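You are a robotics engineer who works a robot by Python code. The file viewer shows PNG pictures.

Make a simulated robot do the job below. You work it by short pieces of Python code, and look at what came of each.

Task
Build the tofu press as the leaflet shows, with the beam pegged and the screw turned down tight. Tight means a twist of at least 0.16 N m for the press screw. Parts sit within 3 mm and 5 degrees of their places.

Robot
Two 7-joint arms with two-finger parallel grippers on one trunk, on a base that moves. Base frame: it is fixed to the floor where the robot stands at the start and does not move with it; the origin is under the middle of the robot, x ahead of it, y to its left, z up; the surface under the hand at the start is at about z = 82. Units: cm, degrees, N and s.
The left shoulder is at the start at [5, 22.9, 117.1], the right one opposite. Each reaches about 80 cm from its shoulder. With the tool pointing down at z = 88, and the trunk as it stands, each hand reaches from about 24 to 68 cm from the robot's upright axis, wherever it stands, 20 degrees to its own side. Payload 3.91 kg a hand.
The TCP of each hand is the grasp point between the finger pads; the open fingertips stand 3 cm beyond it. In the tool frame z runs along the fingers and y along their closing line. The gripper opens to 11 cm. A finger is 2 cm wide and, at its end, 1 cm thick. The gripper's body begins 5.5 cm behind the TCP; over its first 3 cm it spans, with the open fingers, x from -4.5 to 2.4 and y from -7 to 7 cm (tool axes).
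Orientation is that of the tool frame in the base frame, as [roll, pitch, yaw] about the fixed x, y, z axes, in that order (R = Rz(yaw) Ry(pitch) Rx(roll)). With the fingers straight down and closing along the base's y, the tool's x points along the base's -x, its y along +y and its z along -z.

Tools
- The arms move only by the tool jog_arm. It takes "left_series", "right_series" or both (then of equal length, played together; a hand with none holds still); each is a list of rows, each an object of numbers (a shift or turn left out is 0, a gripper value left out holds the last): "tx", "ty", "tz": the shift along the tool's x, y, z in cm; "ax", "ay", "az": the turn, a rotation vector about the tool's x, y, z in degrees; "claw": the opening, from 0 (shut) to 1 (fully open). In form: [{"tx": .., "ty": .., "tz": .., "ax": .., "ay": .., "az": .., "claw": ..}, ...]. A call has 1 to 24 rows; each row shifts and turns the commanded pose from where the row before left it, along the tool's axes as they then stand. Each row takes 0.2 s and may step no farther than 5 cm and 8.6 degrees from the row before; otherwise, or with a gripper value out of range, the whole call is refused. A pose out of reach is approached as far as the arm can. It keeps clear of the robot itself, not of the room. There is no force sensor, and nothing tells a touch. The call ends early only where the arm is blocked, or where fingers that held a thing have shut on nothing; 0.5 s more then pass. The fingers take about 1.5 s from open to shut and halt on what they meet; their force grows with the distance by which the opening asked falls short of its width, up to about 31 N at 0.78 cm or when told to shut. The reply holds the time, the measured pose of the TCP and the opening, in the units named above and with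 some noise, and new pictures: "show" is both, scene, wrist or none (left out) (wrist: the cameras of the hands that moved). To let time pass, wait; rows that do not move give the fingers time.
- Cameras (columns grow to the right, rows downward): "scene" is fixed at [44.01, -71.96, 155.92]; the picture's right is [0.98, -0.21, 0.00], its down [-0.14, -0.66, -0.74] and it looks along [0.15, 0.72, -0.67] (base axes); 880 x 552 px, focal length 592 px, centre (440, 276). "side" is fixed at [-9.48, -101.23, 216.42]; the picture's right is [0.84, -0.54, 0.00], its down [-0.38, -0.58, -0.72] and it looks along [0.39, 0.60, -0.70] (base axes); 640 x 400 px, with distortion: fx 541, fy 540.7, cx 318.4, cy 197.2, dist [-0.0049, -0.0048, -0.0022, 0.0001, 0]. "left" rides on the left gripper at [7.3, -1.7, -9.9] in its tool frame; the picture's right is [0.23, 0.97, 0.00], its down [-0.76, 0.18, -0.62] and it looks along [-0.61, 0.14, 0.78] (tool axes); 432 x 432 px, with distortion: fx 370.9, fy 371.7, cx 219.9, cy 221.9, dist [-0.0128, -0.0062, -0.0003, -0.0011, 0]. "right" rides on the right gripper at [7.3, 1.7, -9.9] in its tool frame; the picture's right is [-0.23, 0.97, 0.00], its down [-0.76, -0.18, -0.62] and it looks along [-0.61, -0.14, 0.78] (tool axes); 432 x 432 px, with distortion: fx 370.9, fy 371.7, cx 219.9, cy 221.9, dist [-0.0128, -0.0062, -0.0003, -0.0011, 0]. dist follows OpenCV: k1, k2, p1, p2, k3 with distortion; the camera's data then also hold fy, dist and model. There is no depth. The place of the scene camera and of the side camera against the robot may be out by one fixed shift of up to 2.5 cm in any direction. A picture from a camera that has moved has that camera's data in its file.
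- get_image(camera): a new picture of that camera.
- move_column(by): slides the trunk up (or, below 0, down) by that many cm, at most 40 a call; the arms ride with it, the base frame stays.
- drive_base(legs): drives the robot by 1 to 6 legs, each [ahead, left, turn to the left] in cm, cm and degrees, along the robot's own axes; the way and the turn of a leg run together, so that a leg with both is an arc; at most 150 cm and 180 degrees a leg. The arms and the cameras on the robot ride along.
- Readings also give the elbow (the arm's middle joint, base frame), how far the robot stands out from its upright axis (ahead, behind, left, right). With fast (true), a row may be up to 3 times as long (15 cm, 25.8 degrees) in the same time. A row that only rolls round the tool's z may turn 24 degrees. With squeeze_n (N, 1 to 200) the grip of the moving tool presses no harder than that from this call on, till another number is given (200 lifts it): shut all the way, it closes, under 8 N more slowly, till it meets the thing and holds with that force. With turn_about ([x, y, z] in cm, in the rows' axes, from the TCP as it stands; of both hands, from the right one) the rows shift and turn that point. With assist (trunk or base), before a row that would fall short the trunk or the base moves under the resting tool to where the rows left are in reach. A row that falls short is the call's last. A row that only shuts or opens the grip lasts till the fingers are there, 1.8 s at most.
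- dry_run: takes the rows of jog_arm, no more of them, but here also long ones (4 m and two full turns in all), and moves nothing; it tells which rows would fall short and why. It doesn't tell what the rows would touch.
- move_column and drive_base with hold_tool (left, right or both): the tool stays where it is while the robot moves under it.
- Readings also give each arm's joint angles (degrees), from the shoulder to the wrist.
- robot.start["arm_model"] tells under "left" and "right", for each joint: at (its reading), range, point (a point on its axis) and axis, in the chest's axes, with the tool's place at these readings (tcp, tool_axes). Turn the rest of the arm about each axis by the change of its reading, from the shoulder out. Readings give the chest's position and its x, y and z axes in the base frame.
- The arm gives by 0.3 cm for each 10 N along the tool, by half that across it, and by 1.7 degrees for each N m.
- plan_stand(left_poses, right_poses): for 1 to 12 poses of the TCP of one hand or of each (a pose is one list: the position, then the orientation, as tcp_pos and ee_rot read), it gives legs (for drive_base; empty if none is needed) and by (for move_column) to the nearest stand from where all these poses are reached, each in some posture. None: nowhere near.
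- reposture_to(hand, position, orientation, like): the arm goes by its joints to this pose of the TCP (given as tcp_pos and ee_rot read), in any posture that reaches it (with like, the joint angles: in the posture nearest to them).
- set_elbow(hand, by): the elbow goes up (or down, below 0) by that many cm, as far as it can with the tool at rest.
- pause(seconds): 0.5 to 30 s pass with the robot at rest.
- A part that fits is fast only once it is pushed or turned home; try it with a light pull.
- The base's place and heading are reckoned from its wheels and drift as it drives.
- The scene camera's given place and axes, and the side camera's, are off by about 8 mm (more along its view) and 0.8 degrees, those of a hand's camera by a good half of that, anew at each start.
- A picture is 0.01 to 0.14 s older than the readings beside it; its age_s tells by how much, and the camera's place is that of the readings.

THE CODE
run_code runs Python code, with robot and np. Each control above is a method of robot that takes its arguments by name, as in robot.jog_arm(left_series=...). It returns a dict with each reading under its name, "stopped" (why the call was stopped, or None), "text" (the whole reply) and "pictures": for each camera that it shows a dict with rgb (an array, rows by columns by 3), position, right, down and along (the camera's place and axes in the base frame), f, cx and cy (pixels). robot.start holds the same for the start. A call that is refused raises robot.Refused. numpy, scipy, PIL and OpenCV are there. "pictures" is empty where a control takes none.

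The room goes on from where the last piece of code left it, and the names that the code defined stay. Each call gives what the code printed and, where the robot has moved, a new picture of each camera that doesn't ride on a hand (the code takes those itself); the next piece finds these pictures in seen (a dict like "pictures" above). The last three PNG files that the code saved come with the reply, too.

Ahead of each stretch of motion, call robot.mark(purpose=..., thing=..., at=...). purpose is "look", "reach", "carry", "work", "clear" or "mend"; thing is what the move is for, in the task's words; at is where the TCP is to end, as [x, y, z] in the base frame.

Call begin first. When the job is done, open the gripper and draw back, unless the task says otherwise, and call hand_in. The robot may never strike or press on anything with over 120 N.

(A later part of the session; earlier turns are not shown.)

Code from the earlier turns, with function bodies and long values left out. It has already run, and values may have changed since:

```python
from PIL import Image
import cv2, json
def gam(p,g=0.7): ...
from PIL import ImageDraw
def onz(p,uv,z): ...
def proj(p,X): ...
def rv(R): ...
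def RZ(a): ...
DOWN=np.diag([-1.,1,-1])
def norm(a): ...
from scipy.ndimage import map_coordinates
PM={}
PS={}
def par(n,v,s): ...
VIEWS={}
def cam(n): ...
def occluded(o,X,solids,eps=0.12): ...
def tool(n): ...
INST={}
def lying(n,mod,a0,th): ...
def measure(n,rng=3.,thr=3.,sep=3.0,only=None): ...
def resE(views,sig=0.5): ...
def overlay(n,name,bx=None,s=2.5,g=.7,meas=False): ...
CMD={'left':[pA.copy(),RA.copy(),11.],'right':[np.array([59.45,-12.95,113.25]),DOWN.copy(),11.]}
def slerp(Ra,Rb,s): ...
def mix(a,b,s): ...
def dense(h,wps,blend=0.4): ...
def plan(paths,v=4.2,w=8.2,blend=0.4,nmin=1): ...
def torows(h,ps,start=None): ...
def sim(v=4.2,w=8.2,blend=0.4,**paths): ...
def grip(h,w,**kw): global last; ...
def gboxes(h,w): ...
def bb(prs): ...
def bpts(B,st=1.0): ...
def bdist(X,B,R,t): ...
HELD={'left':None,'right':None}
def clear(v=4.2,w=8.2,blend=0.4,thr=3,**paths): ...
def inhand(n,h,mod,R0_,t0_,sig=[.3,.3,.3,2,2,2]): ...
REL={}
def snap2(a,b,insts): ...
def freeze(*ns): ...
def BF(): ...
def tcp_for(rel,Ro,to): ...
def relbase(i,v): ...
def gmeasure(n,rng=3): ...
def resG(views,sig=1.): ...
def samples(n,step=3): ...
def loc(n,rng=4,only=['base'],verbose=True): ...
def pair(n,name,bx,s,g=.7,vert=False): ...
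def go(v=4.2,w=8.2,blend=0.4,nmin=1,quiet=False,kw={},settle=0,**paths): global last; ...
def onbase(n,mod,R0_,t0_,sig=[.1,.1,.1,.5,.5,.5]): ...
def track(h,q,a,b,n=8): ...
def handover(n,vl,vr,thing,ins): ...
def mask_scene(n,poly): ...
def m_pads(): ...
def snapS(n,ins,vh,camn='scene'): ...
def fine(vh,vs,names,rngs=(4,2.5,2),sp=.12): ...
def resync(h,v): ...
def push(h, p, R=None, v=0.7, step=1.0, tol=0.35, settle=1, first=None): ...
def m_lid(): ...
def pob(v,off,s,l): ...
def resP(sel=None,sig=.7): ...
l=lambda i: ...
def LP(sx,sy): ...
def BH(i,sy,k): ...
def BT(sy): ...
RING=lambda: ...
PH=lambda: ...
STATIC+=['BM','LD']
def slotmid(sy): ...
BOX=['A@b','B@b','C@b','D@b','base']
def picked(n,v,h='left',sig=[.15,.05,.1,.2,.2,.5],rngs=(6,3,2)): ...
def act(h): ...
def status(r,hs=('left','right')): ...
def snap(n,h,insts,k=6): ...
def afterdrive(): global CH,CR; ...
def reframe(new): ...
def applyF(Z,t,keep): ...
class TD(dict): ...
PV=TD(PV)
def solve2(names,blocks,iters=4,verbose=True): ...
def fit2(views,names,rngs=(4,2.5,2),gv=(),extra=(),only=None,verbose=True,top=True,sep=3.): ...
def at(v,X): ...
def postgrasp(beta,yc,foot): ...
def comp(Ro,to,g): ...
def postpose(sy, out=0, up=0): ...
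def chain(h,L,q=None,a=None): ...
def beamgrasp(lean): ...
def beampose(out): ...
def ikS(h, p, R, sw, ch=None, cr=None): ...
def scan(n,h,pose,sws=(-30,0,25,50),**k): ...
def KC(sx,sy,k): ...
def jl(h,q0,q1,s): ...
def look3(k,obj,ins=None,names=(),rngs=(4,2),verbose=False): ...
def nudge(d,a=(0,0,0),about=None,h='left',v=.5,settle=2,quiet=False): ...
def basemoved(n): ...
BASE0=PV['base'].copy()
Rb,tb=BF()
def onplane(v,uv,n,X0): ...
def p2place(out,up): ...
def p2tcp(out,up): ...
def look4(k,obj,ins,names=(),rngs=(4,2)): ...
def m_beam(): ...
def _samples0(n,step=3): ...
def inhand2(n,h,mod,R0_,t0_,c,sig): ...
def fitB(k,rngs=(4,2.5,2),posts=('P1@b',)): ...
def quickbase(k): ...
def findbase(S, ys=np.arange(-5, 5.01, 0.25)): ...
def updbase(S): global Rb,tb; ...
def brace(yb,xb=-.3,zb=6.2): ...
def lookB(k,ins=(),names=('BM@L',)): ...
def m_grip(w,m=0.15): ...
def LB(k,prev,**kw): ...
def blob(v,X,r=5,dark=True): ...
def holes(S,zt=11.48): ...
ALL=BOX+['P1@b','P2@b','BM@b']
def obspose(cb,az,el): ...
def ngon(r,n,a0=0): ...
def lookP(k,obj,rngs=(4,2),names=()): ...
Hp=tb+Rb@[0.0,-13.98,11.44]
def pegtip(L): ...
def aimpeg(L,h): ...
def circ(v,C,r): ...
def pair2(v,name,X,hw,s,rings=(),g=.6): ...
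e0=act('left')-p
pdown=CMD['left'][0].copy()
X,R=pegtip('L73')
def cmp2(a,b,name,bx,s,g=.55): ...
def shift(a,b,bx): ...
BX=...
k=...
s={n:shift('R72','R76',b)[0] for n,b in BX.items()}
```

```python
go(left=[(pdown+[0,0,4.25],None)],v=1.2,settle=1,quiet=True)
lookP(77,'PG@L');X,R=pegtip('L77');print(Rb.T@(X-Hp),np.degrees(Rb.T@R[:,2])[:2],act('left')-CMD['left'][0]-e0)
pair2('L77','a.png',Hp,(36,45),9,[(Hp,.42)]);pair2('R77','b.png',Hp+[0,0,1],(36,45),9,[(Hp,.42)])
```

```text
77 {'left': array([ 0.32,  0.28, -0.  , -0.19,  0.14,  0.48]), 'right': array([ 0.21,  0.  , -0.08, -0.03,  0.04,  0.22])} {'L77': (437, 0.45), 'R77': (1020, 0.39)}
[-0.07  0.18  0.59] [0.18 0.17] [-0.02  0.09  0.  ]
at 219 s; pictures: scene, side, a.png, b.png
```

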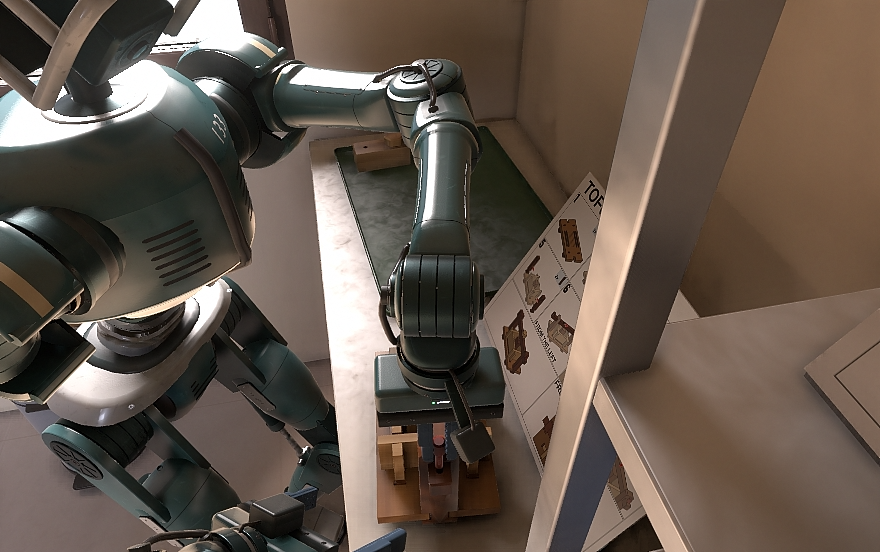

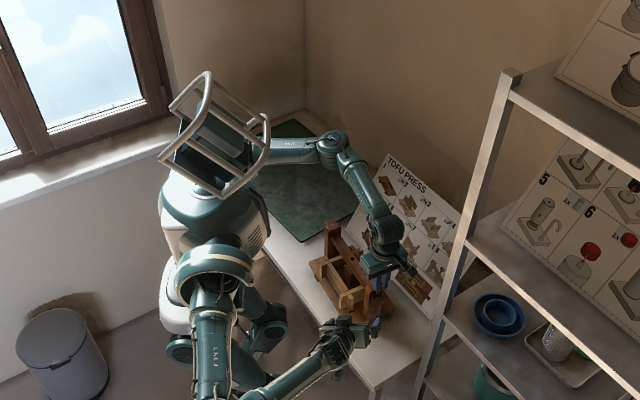

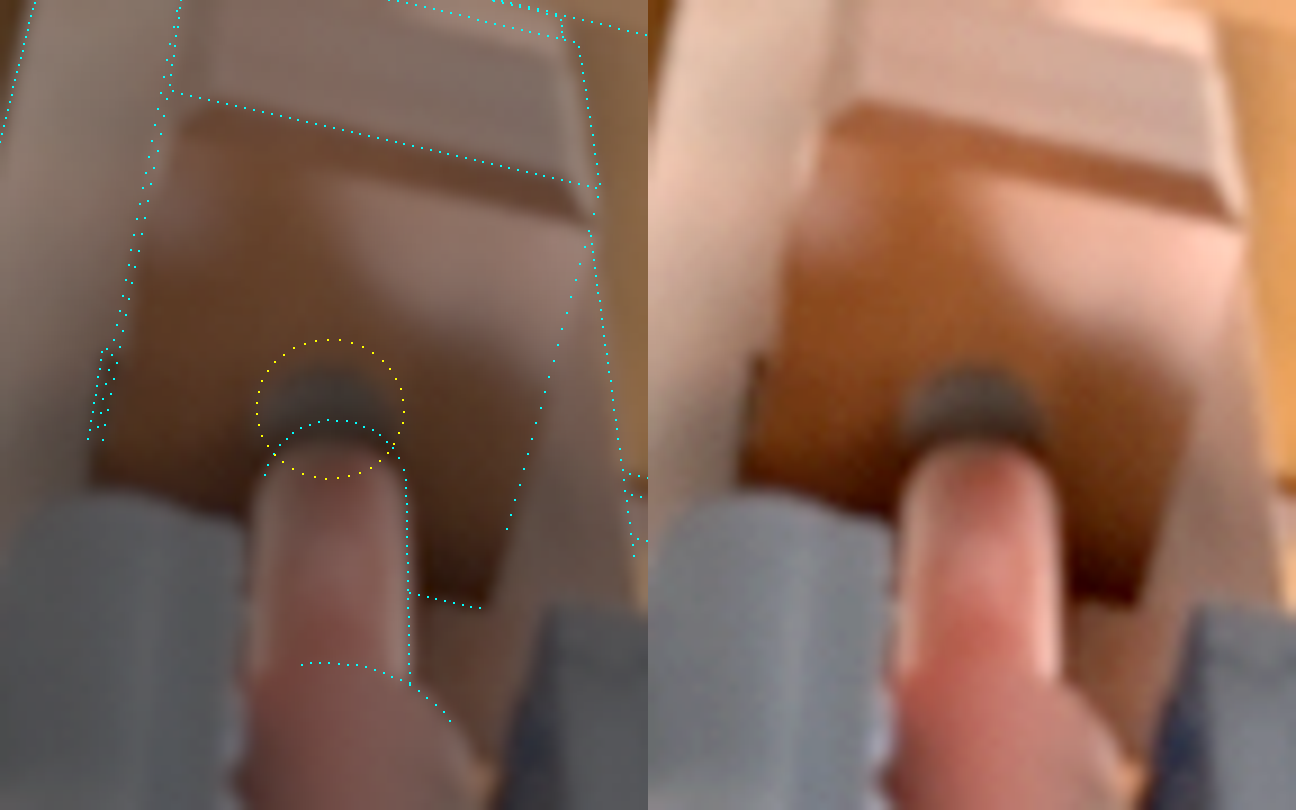

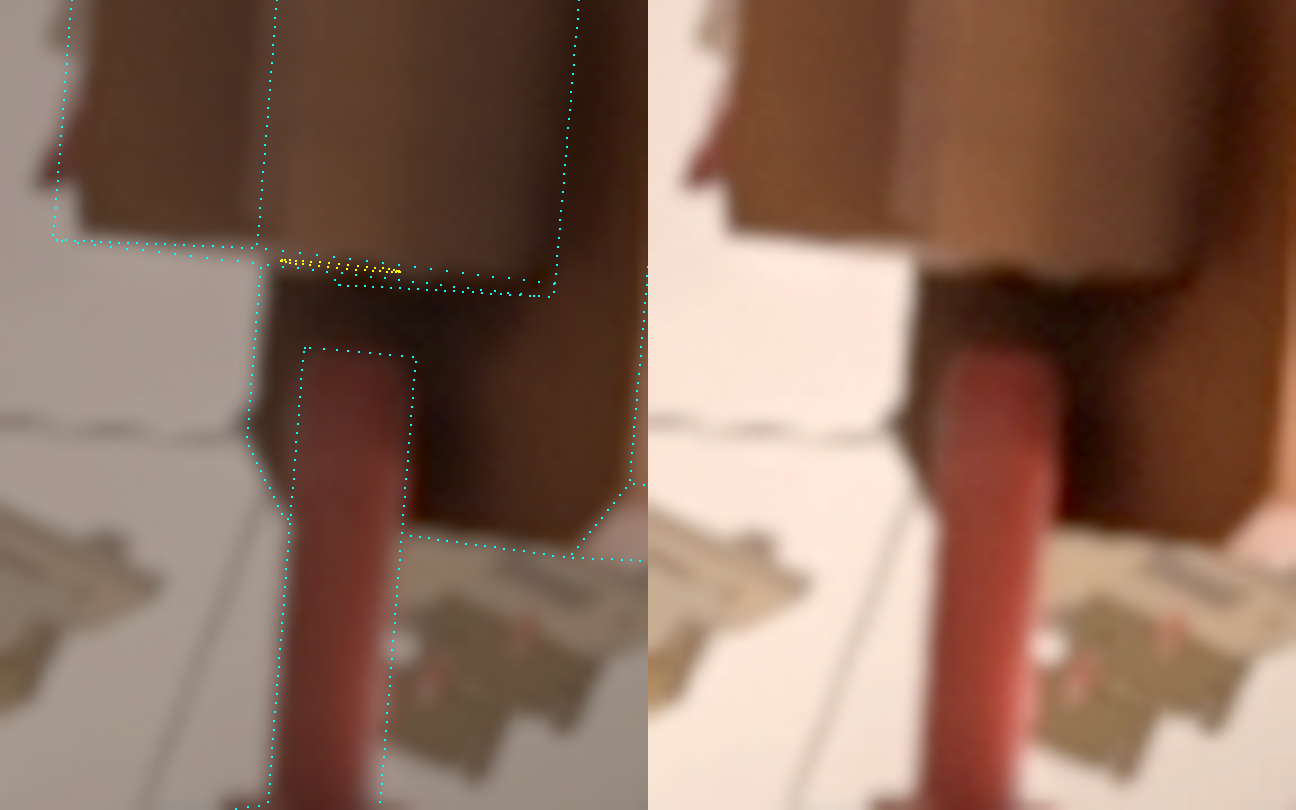

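```python
go(left=[(pdown+Rb@[.02,.11,3.1],None)],v=.3,settle=1,quiet=True)
lookP(78,'PG@L');X,R=pegtip('L78');lag=act('left')-CMD['left'][0]-e0;print(Rb.T@(X-Hp),lag)
if lag[2]<.2:
    go(left=[(pdown+Rb@[0,-.05,1.2],None),(pdown+Rb@[0,-.05,-.12],None)],v=.6,settle=3,quiet=True)
    lookP(79,'PG@L');X,R=pegtip('L79');print(Rb.T@(X-Hp),act('left')-CMD['left'][0]-e0,{n:shift('R72','R79',b)[0] for n,b in BX.items()})
    go(left=[(pdown+Rb@[0,-.05,.6],None)],v=.3,settle=2,quiet=True);snap('R80','right',ALL)
    print(act('left')-CMD['left'][0]-e0,{n:shift('R72','R80',b)[0] for n,b in BX.items()});cmp2('R79','R80','a.png',(130,120,240,240),6)
```

```text
78 {'left': array([ 0.38,  0.25,  0.02, -0.31,  0.18,  0.48]), 'right': array([ 0.21, -0.01, -0.09, -0.02,  0.04,  0.22])} {'L78': (411, 0.46), 'R78': (1022, 0.4)}
[-0.05  0.18 -0.52] [-0.05  0.03  0.03]
79 {'left': array([ 0.33,  0.23,  0.03, -0.19,  0.09,  0.44]), 'right': array([ 0.2 , -0.03, -0.01, -0.13,  0.03,  0.28])} {'L79': (388, 0.42), 'R79': (1009, 0.38)}
[-0.06 -0.1  -3.25] [-0.01 -0.11  0.44] {'beam': array([-0.65, -0.01]), 'finger': array([-1.57, -0.25]), 'post': array([-0.36,  0.11]), 'walls': array([-0.4,  0.1]), 'far': array([-0.46,  0.63]), 'leaf': array([-0.37,  0.12])}
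[-0.02 -0.04 -0.04] {'beam': array([0.41, 0.1 ]), 'finger': array([-0.67,  2.79]), 'post': array([ 0.51, -0.02]), 'walls': array([ 0.62, -0.03]), 'far': array([ 0.29, -0.02]), 'leaf': array([0.37, 0.11])}
at 224 s; pictures: scene, side, a.png
```

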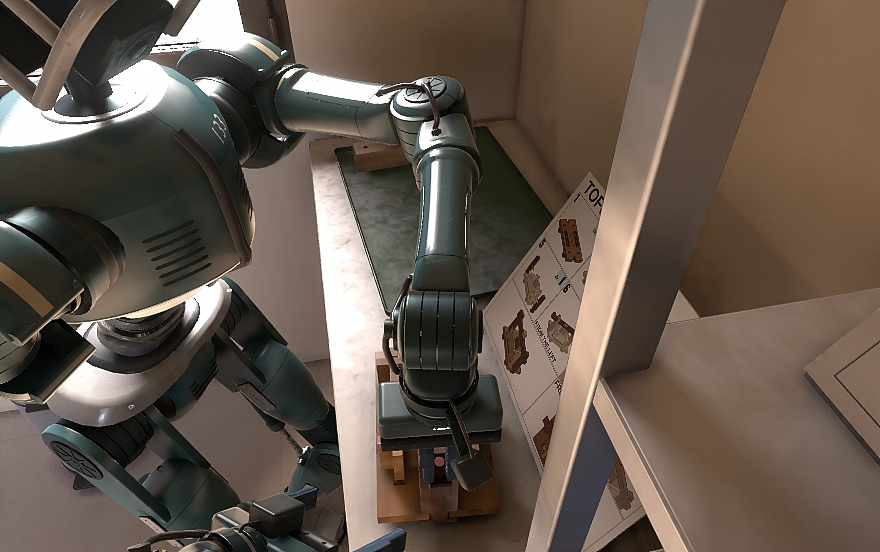

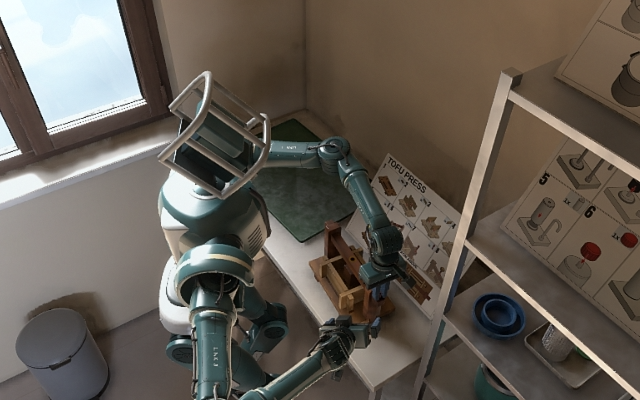

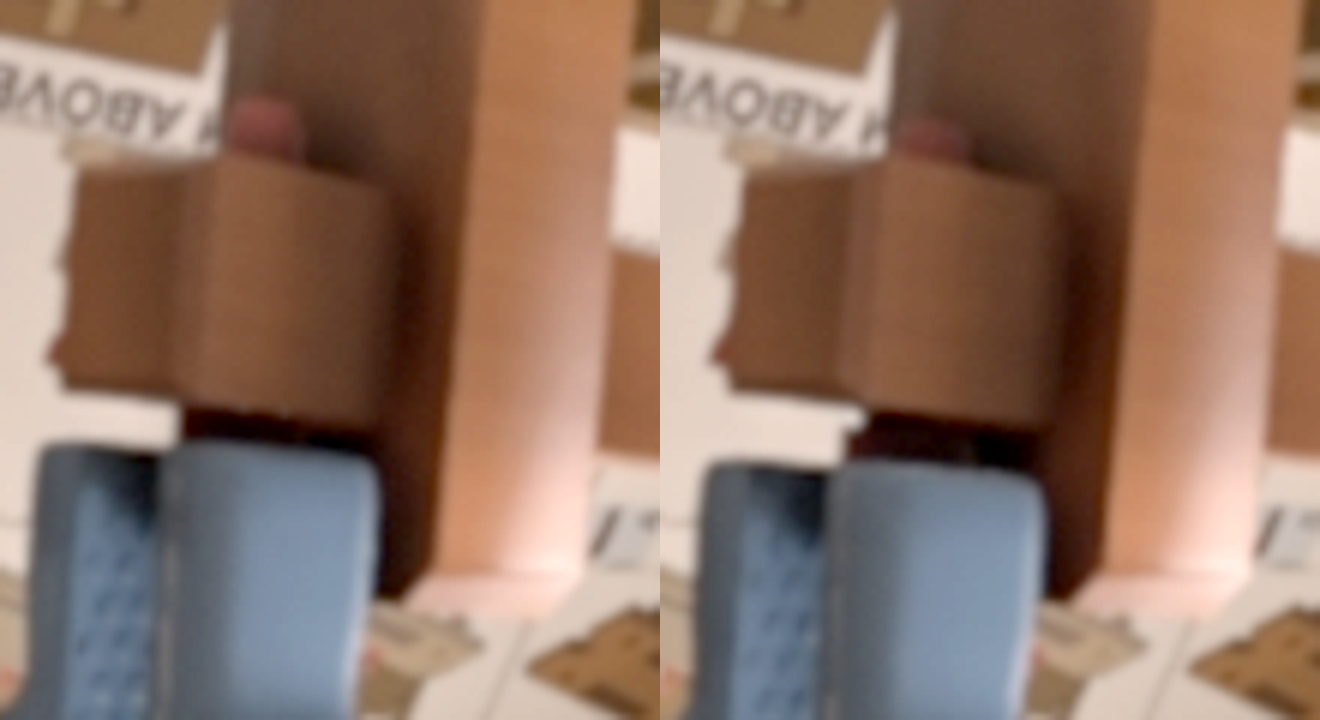

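```python
onbase('PG@b','peg',np.eye(3),Rb.T@(Hp-tb),[.1,.2,.2,2,2,.01]);HELD['left']=None;STATIC.append('PG@b')
pseat=pdown+Rb@[0,-.04,.25]
Rs=RZ(184.2)@DOWN;spre=PV['SC'][:3]+[0,0,9.5];R0_=CMD['left'][1]
path=[(pseat+[0,-.3,7],R0_,3.),(np.array([55,-22,108.]),RZ(15)@R0_,4),(np.array([62,12,105.]),RZ(60)@R0_,6),(spre+[0,-2,3],Rs,6.4),(spre,Rs,6.4)]
CMD['left'][2]=3;sim(left=path);clear(left=path+[(spre-[0,0,6.2],Rs,6.4)],thr=5);CMD['left'][2]=0
```

```text
rows 24
left end [100. 134. -93.  99. -96.  94.  -1.] min [ 100.  -11. -101.   65.  -96.   86.   -1.] max [117. 135. -89. 135. -71. 109.  37.] err 0.0 elbow [ 29.14  39.59 113.58]
every row is in reach
clearance {('left', 'shelf'): (3.38, '2/50'), ('left', 'P2@b'): (0.62, '1/50'), ('left', 'BM@b'): (0.08, '1/50'), ('left', 'PG@b'): (0.56, '1/50'), ('left', 'block'): (0.52, '50/50'), ('left', 'tray'): (5.0, '50/50')}
at 224 s; pictures: scene, side
```

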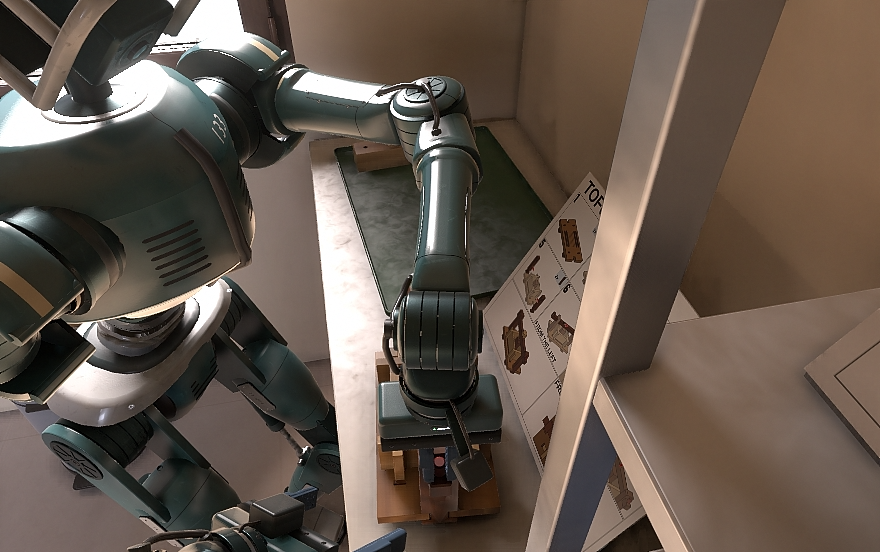

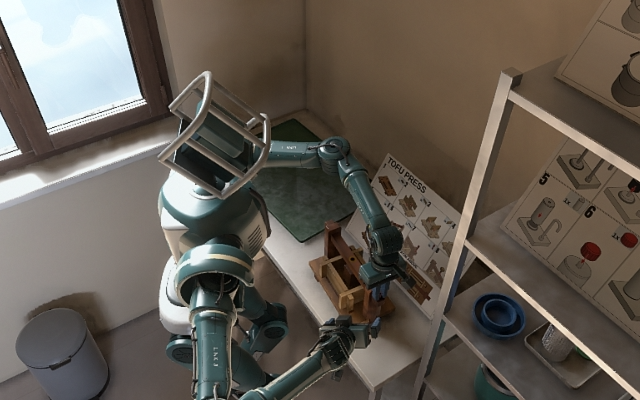

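```python
go(left=[(pseat,None)],v=.4,quiet=True)
robot.mark(purpose='clear',thing='peg',at=path[0][0].tolist())
grip('left',3.)
robot.mark(purpose='reach',thing='press screw',at=(PV['SC'][:3]+[0,0,3.2]).tolist())
go(left=path,v=4.5,settle=1)
snap('L81','left',['BK','SC']);overlay('L81','a.png',s=2.3)
ALL=BOX+['P1@b','P2@b','BM@b','PG@b']
def lookAll(k,prev):
    snap(f'S{k}','scene',ALL,8);snap(f'R{k}','right',ALL);PV[f'v_R{k}']=PV[f'v_R{prev}'].copy();PM[f'v_R{k}']=PV[f'v_R{prev}'].copy();PS[f'v_R{k}']=np.array([.15,.15,.15,.2,.2,.2])
    print(updbase(f'S{k}'),PV['base']-BASE0);fit2([f'S{k}',f'R{k}'],['P1@b','P2@b','BM@b',f'v_R{k}'],rngs=(4,2),top=False,only=ALL,verbose=False)
    for n in('P1@b','P2@b','BM@b'): print(n,relbase(n,f'S{k}'))
lookAll(81,79);u,A=blob('S81',tb+Rb@[0,0,11.44],6);Hs=onz(cam('S81'),u,tb[2]+11.44);print('nut',Rb.T@(Hs-tb))
pair2('R81','b.png',Hp+[0,0,-.3],(50,62),6.5,g=.5)
```

```text
left p [ 50.24 -42.15  99.8 ] err [-0.01 -0.2  -0.06] fk err [-0.1  -0.08 -0.09] rot err [ 0.12 -0.14 -0.26] w 3.02 
   q [98.9, -10.8, -98.9, 65.5, -77.7, 83.7, 7.8] elbow [56.38, -12.72, 121.29]
t 225.4 chest [18.65, -7.9, 117.01] stopped None
left p [58.75 44.06 96.67] err [-0.01 -0.25  0.02] fk err [ 0.07 -0.28 -0.02] rot err [ 0.01 -0.2   0.1 ] w 6.39 
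   q [92.3, 134.3, -92.8, 99.3, -91.6, 88.9, -0.2] elbow [28.86, 39.81, 116.43]
t 231.0 chest [18.53, -8.12, 117.35] stopped None
[-0.    0.   -0.   -0.01] [-0.06 -1.16 -0.   -0.17]
P1@b (array([-0.02, 11.97,  0.04]), array([ 0.25, -0.08,  0.5 ]))
P2@b (array([ -0.02, -11.95,   0.04]), array([-0.09,  0.25, -0.26]))
BM@b (array([-0.02, -0.16, 10.23]), array([-0.02,  0.12, -0.04]))
nut [-0.04 -0.06 11.44]
at 231 s; pictures: scene, side, a.png, b.png
```

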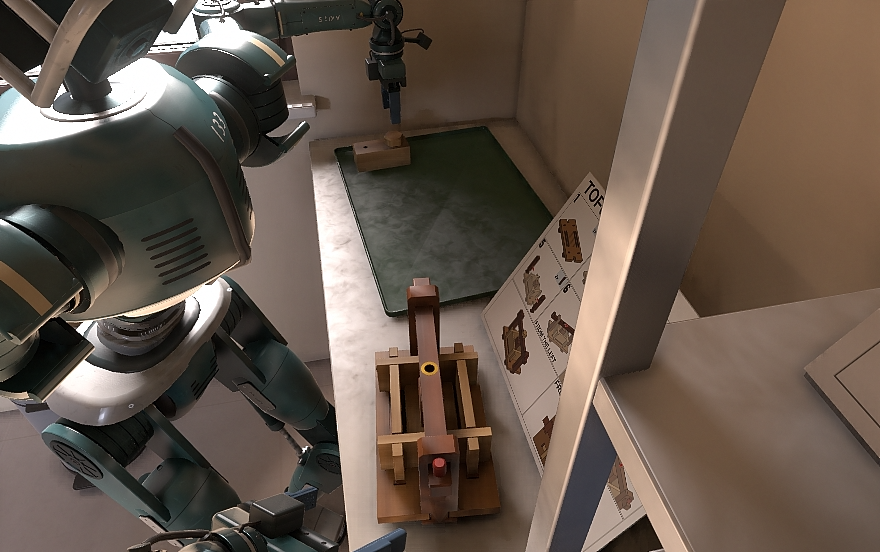

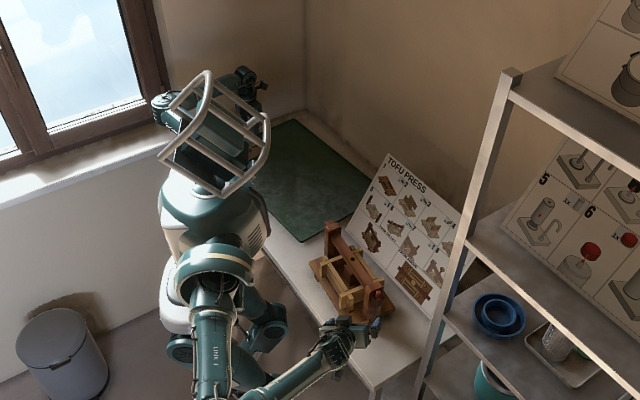

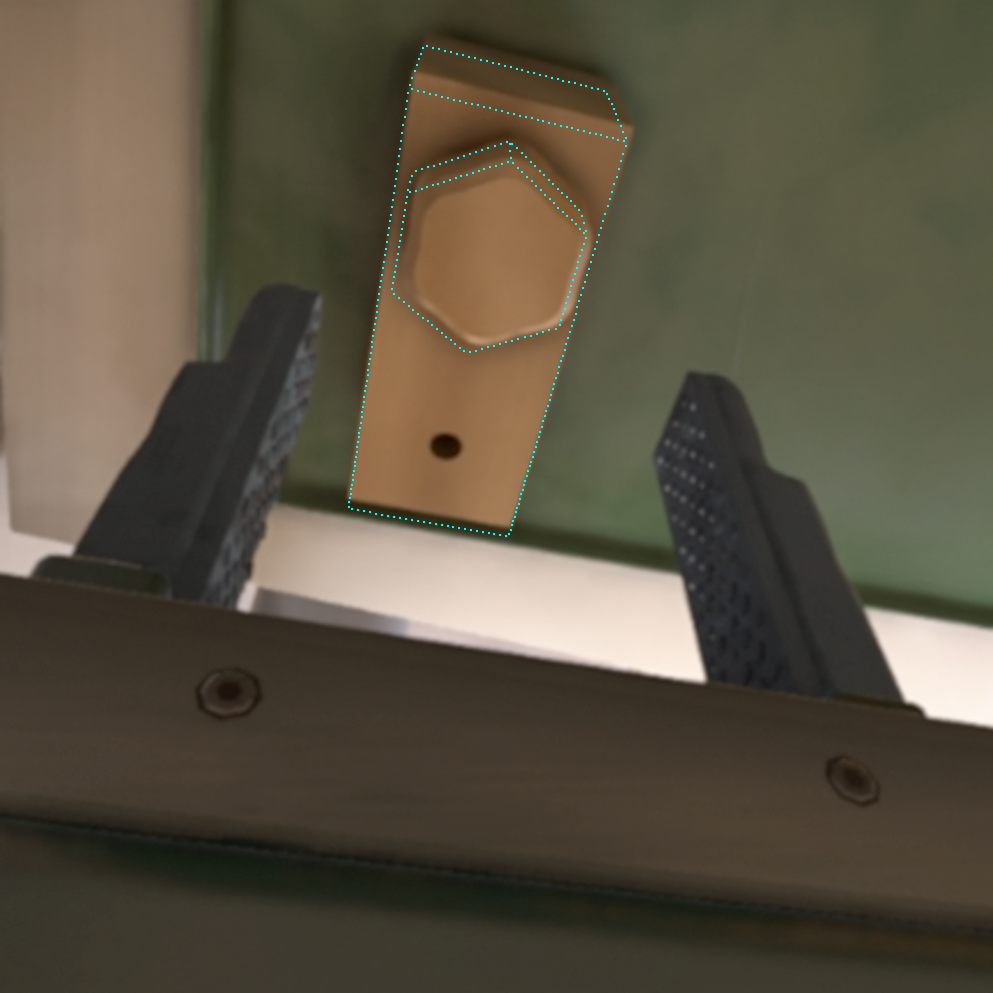

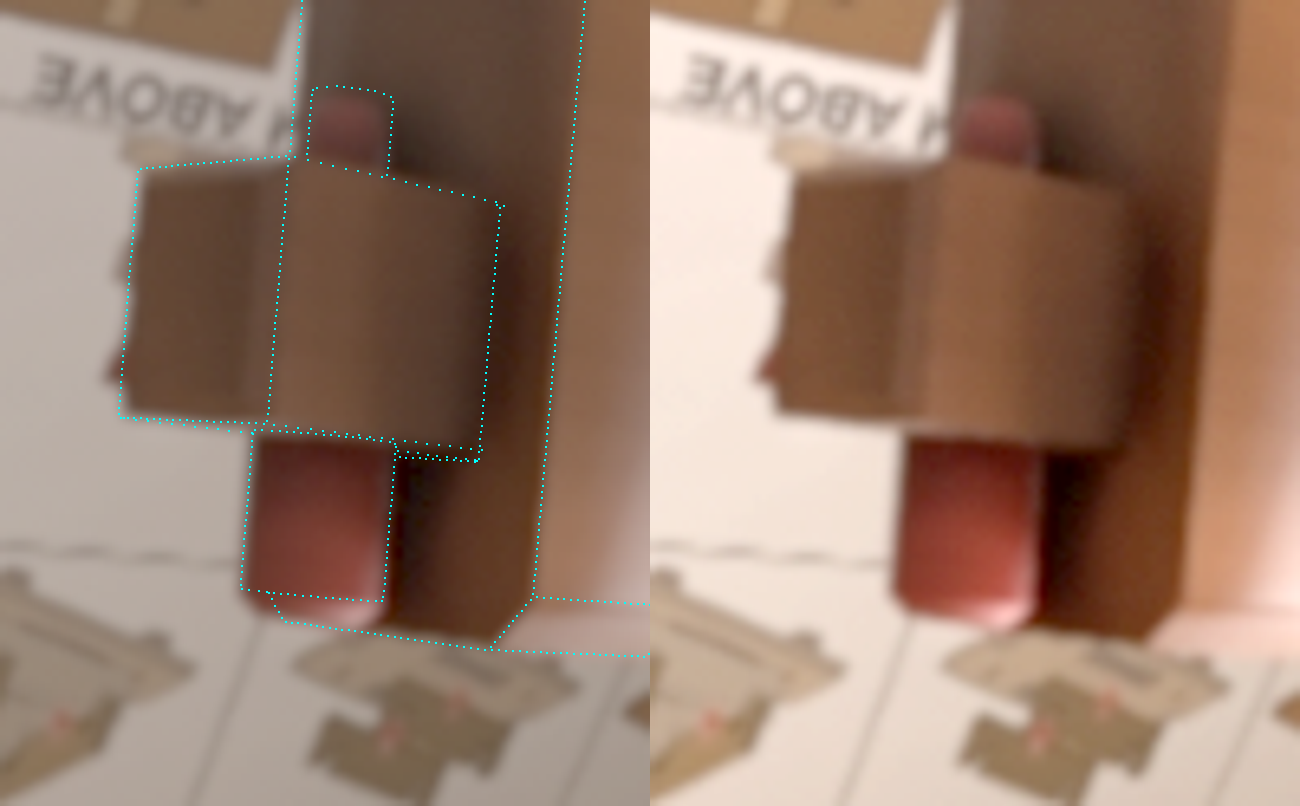

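```python
PS['v_L81']=np.array([.4,.4,.3,.15,.15,.4]);PV['v_L81'][:3]=[-.25,0,-.2]
fit2(['L81'],['v_L81'],rngs=(6,3,2),top=False,only=['BK'])
fit2(['L66','L67','L81'],['v_L81','v_L67','SC','sc','kd','BK'],rngs=(4,2),top=False)
pair('L81','a.png',(150,5,290,175),4.8);Rk,tk=INST['BK'][1](None);print(Rk.T@(PV['SC'][:3]-tk))
Rt,pt=tool('L81');print(pt-CMD['left'][0],np.degrees(rv(Rt@CMD['left'][1].T)))
```

```text
v_L81 [-0.4   0.05  0.02  0.04 -0.11  0.42] +- [0.04 0.05 0.04 0.14 0.11 0.08]
{'L81': (243, 0.26)}
v_L81 [-0.32  0.03 -0.01  0.11 -0.01  0.36] +- [0.04 0.05 0.04 0.14 0.11 0.09]
v_L67 [ 0.01 -0.06 -0.09 -0.03  0.   -0.01] +- [0.02 0.02 0.02 0.04 0.05 0.04]
SC [58.75 44.32 87.16  4.29] +- [0.01 0.01 0.02 0.31]
sc [2.34 1.44 0.55 4.3 ] +- [0.01 0.02 0.1  1.  ]
kd [11.98  4.98  4.63] +- [0.01 0.01 0.01]
BK [55.73 43.98  4.54] +- [0.01 0.01 0.05]
{'L66': (423, 0.24), 'L67': (422, 0.18), 'L81': (340, 0.31)}
[3.04 0.11 4.71]
[-0.27 -0.25  0.05] [-0.13 -0.12  0.32]
at 231 s; pictures: a.png
```

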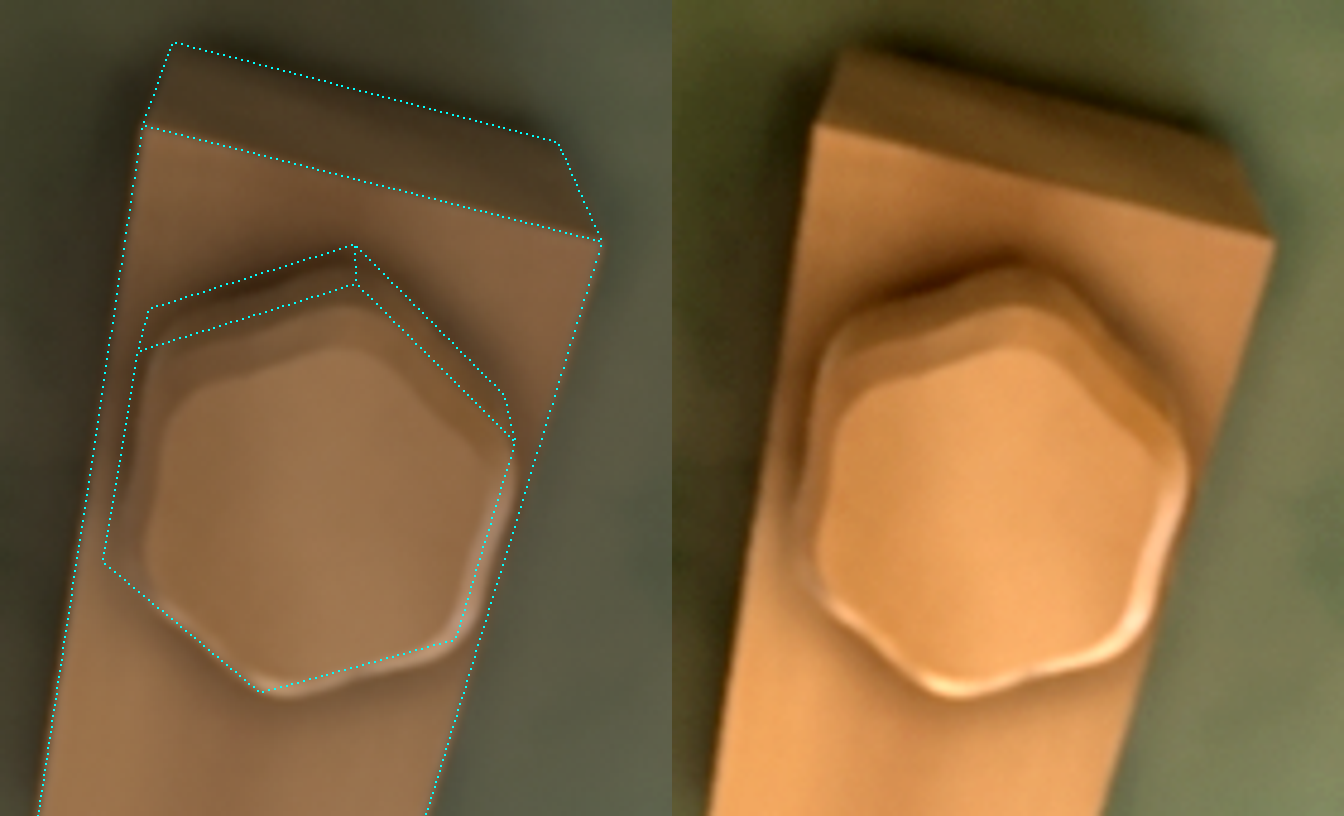

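```python
par('kn',[2.08,.05,.3,1.65,2.0,1.76],[.1,.03,.3,.3,.3,.15])   # R, lobe, z bottom, z chamfer, z top, R top
TH=np.radians(np.arange(0,360,4))
def kcurves():
    R,e,z0,z1,z2,Rt_=PV['kn'];f=1+e*np.cos(6*TH);return [np.c_[r*f*np.cos(TH),r*f*np.sin(TH),np.full(len(TH),z)] for r,z in((R,z0),(R,z1),(Rt_,z2))]
def kproj(v,inst): R,t=INST[inst][1](v);c=cam(v);return np.concatenate([proj(c,C@R.T+t) for C in kcurves()])
KM={}
def kmeas(v,inst,rng):
    R,t=INST[inst][1](v);c=cam(v);V=VIEWS[v];Cs=kcurves();X=np.concatenate(Cs)@R.T+t;uv=kproj(v,inst);U=uv.reshape(3,-1,2);d=(np.roll(U,-1,1)-np.roll(U,1,1)).reshape(-1,2);d/=np.linalg.norm(d,axis=1,keepdims=True);nr=np.c_[-d[:,1],d[:,0]]
    n3=np.tile(np.c_[np.cos(TH),np.sin(TH),0*TH],(3,1))@R.T;w=c['position']-X;w/=np.linalg.norm(w,axis=1,keepdims=True);f=(n3*w).sum(1);k=np.repeat([0,1,2],len(TH))
    ok=np.where(k==0,f>.12,np.where(k==1,(f>.12)|((f<-.02)&(f>-.25)),f>-.3))&(uv>6).all(1)&(uv<426).all(1)
    ok[ok]=~occluded(c['position'],X[ok],[(m_grip(V['w']),*tool(v))])
    s=np.arange(-rng-1,rng+1.01,.25);img=V['p']['rgb'].astype(float);prof=0
    for j in(-1,0,1):
        Q=uv[:,None]+s[None,:,None]*nr[:,None]+j*d[:,None];prof=prof+np.stack([map_coordinates(img[...,ch],[Q[...,1],Q[...,0]],order=1,mode='nearest') for ch in range(3)],-1)/3
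    g=np.linalg.norm(prof[:,8:]-prof[:,:-8],axis=2)/2;sg=s[4:-4];j=(g*np.exp(-.5*(sg/(1.5*rng))**2)).argmax(1);ok&=(g.max(1)>1.5)&(j>0)&(j<len(sg)-1)
    KM[v]=(ok,uv+sg[j][:,None]*nr,nr)
def kres(v,inst): ok,uv,nr=KM[v];return ((kproj(v,inst)-uv)*nr).sum(1)[ok]
def kfit(views,inst,names,rngs=(4,3,2),verbose=True):
    for i,rg in enumerate(rngs):
        for v in views: kmeas(v,inst,rg)
        solve2(names,[lambda v=v:kres(v,inst) for v in views],verbose=verbose and i==len(rngs)-1)
    return {v:(int(KM[v][0].sum()),round(float(np.median(abs(kres(v,inst))))*1.48,2)) for v in views}
def kshow(views,inst,name,hw=70,s=4.5):
    o=[]
    for v in views:
        uv=kproj(v,inst);c0=uv.mean(0).round().astype(int);bx=(c0[0]-hw,c0[1]-hw,c0[0]+hw,c0[1]+hw);im=Image.fromarray(gam(VIEWS[v]['p'],.6)).crop(bx).resize((int(2*hw*s),)*2,Image.BICUBIC);d=ImageDraw.Draw(im)
        for a,b in (uv[KM[v][0]]+.5-bx[:2])*s: d.rectangle([a-.5,b-.5,a+.5,b+.5],fill=(0,255,255))
        o.append(np.array(im))
    Image.fromarray(np.hstack(o)).save(name)
zB=PV['zt'][0]+PV['kd'][2];X=tk+Rk@[3,0,0];par('SC',[X[0],X[1],zB,4.5],[.2,.2,.001,3])
print(kfit(['L66','L67','L81'],'SC',['SC','kn']));kshow(['L66','L81'],'SC','a.png');print(Rk.T@(PV['SC'][:3]-tk))
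```

```text
SC [58.69 44.21 87.09  4.47] +- [0.   0.   0.   0.36]
kn [2.1  0.05 0.29 1.67 1.97 1.79] +- [0.01 0.   0.02 0.02 0.01 0.01]
{'L66': (123, 0.39), 'L67': (112, 0.35), 'L81': (126, 0.4)}
[2.98 0.   4.63]
at 231 s; pictures: a.png
```

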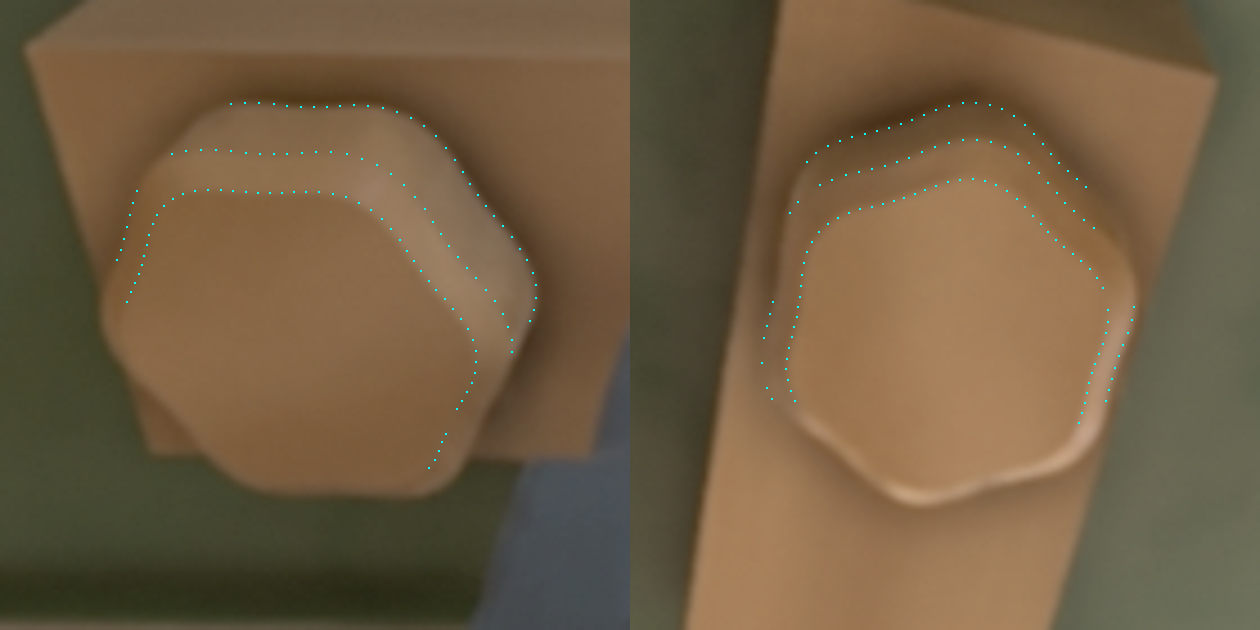

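```python
Rg=RZ(PV['SC'][3]+180)@DOWN;pg=PV['SC'][:3]+[0,0,3.4];Rt,pt=tool('L81');p,R,_=CMD['left']
p1=p+(pg-pt)+[0,-.1,0];R1_=Rg@Rt.T@R
go(left=[(p1+[0,0,2.5],R1_,5.8),(p1,R1_,5.4)],v=1.8,settle=2)
snap('L82','left',['BK','SC']);PS['v_L82']=np.array([.3,.3,.2,.1,.1,.2]);PV['v_L82']=PV['v_L81'].copy();PM['v_L82']=PV['v_L81'].copy()
fit2(['L82'],['v_L82'],rngs=(5,3,2),top=False,only=['BK'],verbose=False);Rt,pt=tool('L82');print(Rt.T@(PV['SC'][:3]-pt))
kmeas('L82','SC',3);solve2(['v_L82'],[lambda:resE(['L82'],1.),lambda:kres('L82','SC')],verbose=False)
Rt,pt=tool('L82');print(Rt.T@(PV['SC'][:3]-pt),np.degrees(rv(Rg@Rt.T)));kshow(['L82'],'SC','a.png',hw=100)
```

```text
left p [58.98 44.31 90.6 ] err [ 0.02 -0.06  0.16] fk err [ 0.07 -0.1   0.19] rot err [ 0.09 -0.31  0.15] w 5.47 
   q [94.8, 133.0, -103.9, 97.2, -95.0, 80.0, -0.3] elbow [29.62, 39.74, 114.76]
t 232.5 chest [18.66, -8.01, 117.03] stopped None
[-0.04  0.12  3.44]
[-0.04  0.13  3.44] [-0.4   0.14 -0.18]
at 233 s; pictures: scene, side, a.png
```

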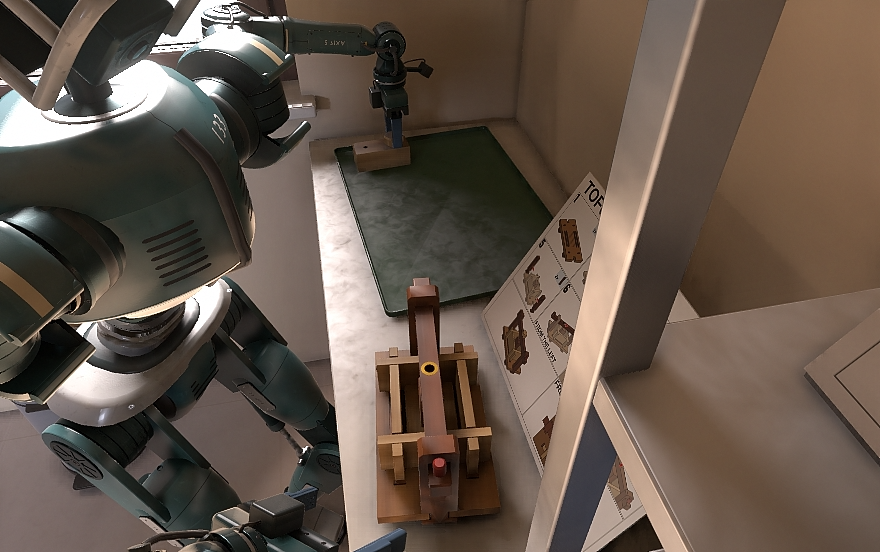

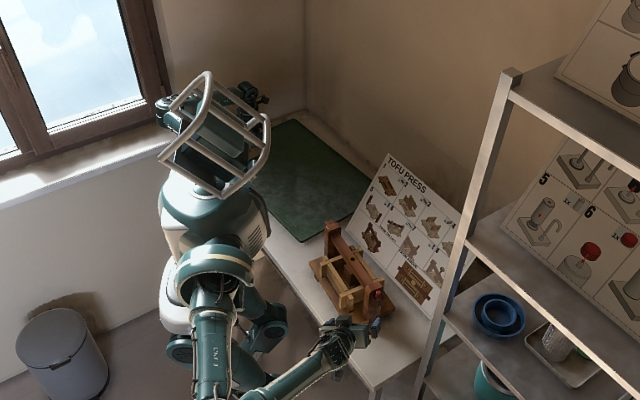

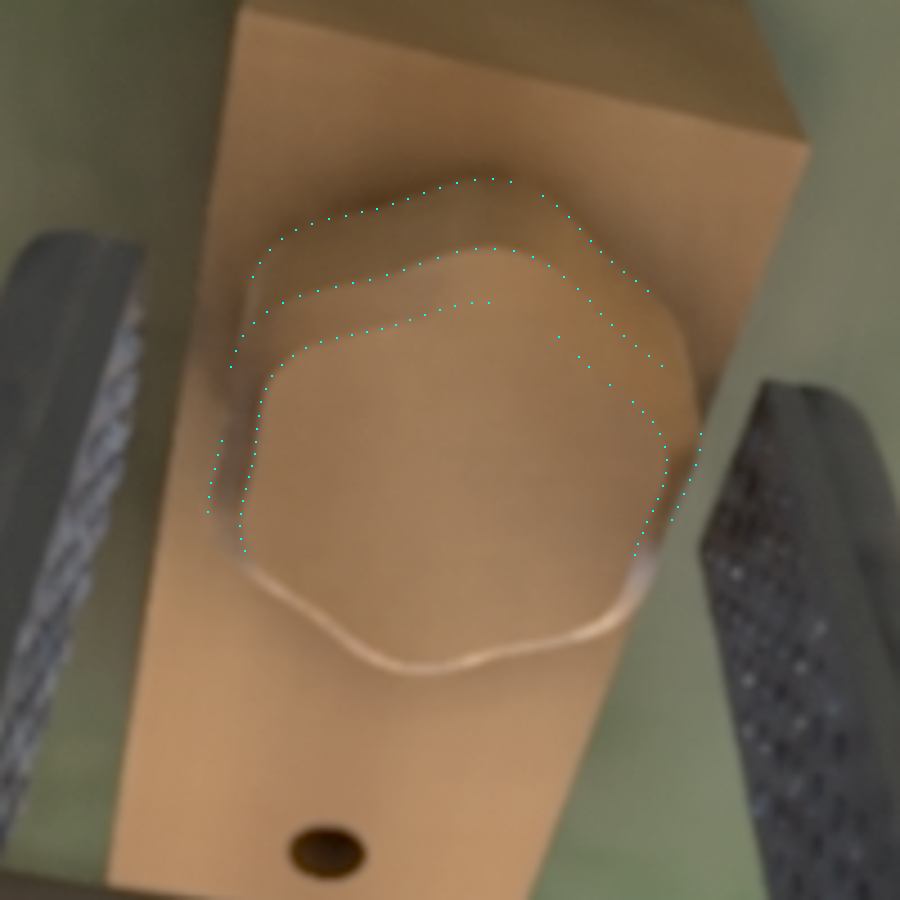

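```python
p,R,_=CMD['left'];p=p+R@[-.03,.11,.03]
go(left=[(p,R,4.7)],quiet=True)
grip('left',0)
robot.mark(purpose='carry',thing='press screw to the beam nut',at=(Hs+[0,0,7.5]).tolist())
go(left=[(p+[0,0,6.5],R)],v=1.4,settle=1)
inhand2('SC@L','left','screw',np.diag([1.,-1,-1]),[0,0,3.42],[0,0,2.2],[.1,.03,.1,.3,.5,1])
par('sc',[2.2,1.97,.55,4.3],[.01,.01,.1,1])
snap('L83','left',['BK','SC@L']);print(kfit(['L83'],'SC@L',['SC@L']));kshow(['L83'],'SC@L','a.png',hw=100)
snap('S83','scene',['BK','SC@L'],10);VIEWS['S83']['other']=lambda:tool('L83');pair('S83','b.png',(345,85,425,175),8,g=.55)
```

```text
left p [59.01 44.2  90.45] err [ 0.07 -0.05  0.04] fk err [ 0.04 -0.07  0.17] rot err [ 0.09 -0.31  0.15] w 4.05 
   q [94.8, 133.1, -104.0, 97.4, -95.0, 79.9, -0.1] elbow [29.62, 39.74, 114.76]
t 234.5 chest [18.66, -8.01, 117.03] stopped None
left p [58.99 44.19 96.99] err [ 0.05 -0.06  0.08] fk err [ 0.06 -0.14  0.05] rot err [ 0.09 -0.31  0.15] w 4.05 
   q [91.1, 133.9, -92.1, 99.2, -91.3, 88.7, 0.0] elbow [29.21, 39.97, 116.55]
t 236.2 chest [18.66, -8.0, 117.08] stopped None
SC@L [-0.   -0.02 -0.03 -0.1  -0.2  -0.33] +- [0.02 0.01 0.05 0.27 0.32 0.52]
{'L83': (102, 0.31)}
at 236 s; pictures: scene, side, a.png, b.png
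```

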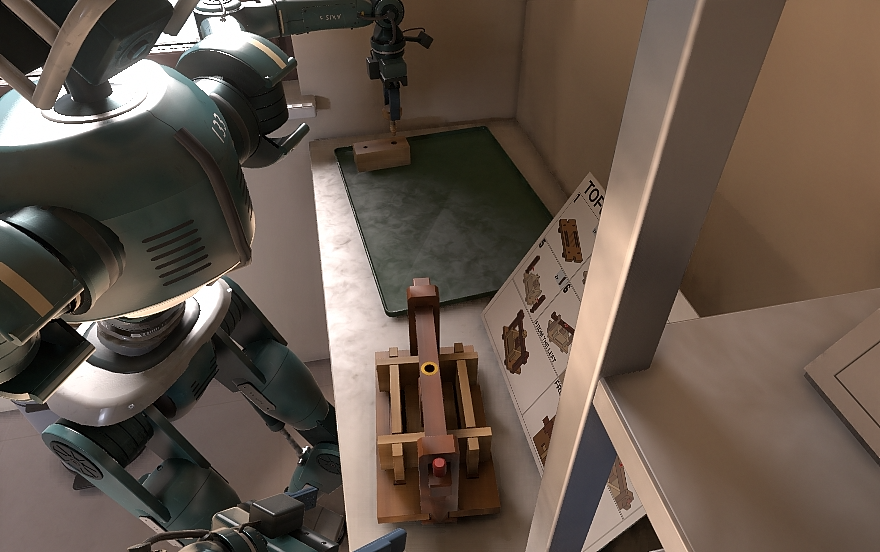

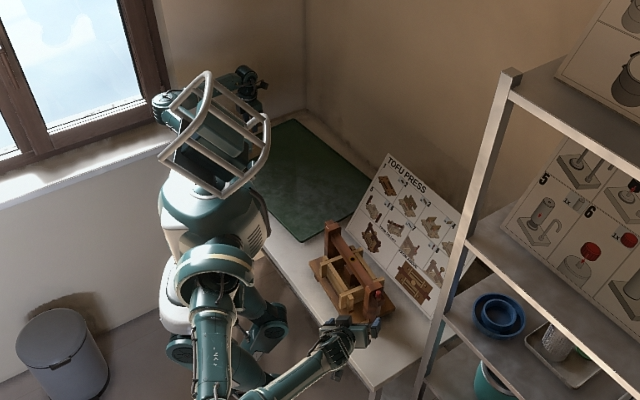

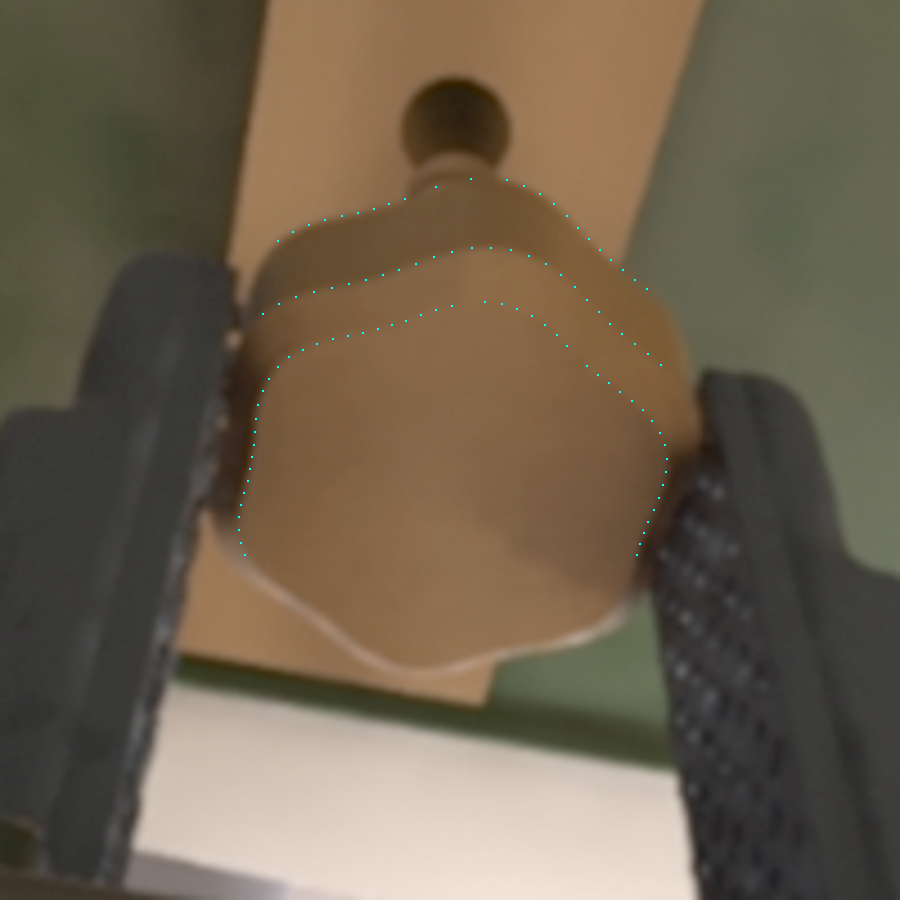

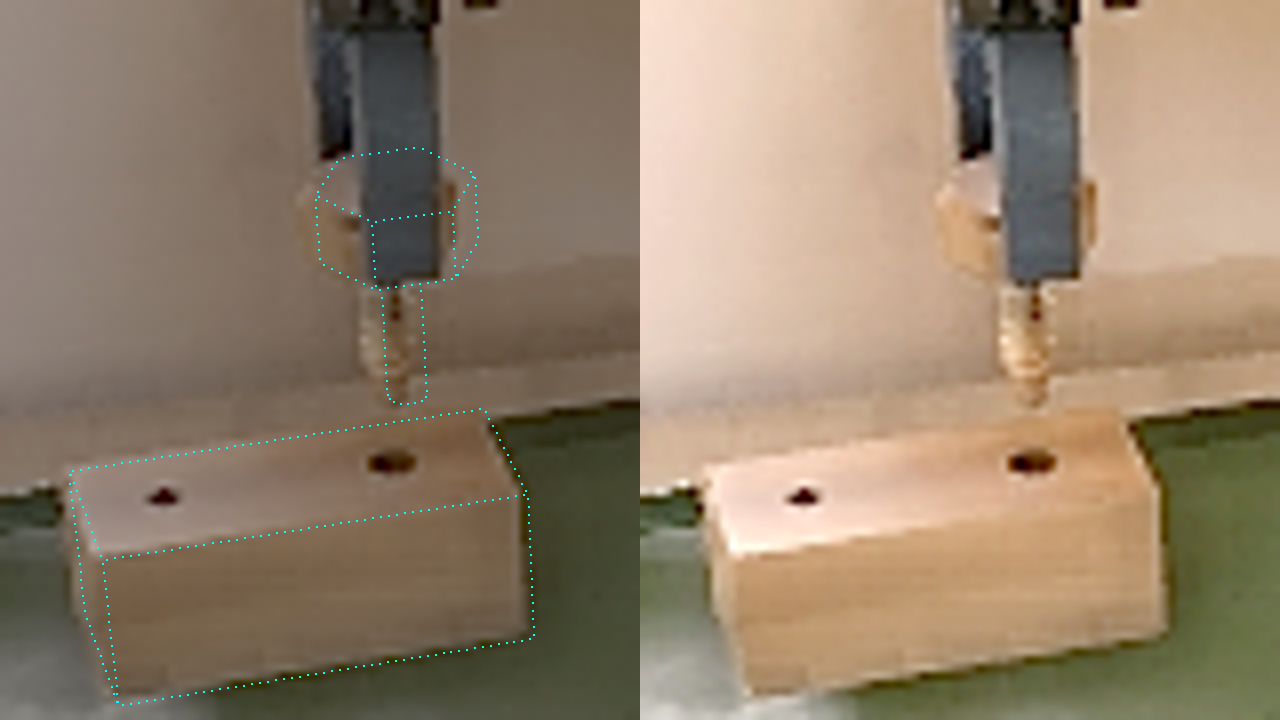

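```python
PV['sc'][2:]=[.6,4.4];PM['sc']=PV['sc'].copy();HELD['left']=('screw',*REL['SC@L']())
p0,R0_,_=CMD['left'];R1_=RZ(220)@DOWN;p1=Hs+[0,0,4.4+3.4+1.0]-[.25,.1,0]
path=[(p0+[.5,-3,5],R0_),(np.array([61,10,110.5]),slerp(R0_,R1_,.4)),(np.array([54,-20,110.5]),slerp(R0_,R1_,.95)),(p1+[0,0,2],R1_),(p1,R1_)]
sim(left=path);clear(left=path,thr=5)
```

```text
rows 21
left end [ 96.  16. -84. 102. -82.  97. 157.] min [ 74.  16. -89. 101. -90.  91.   1.] max [ 97. 134. -45. 133. -70. 114. 157.] err 0.26 elbow [ 63.84  -0.3  120.71]
every row is in reach
clearance {('left:held', 'block'): (0.54, '1/39'), ('left:held', 'P1@b'): (3.92, '32/39'), ('left:held', 'BM@b'): (-0.56, '39/39'), ('left', 'BM@b'): (4.23, '39/39')}
at 236 s; pictures: scene, side
```

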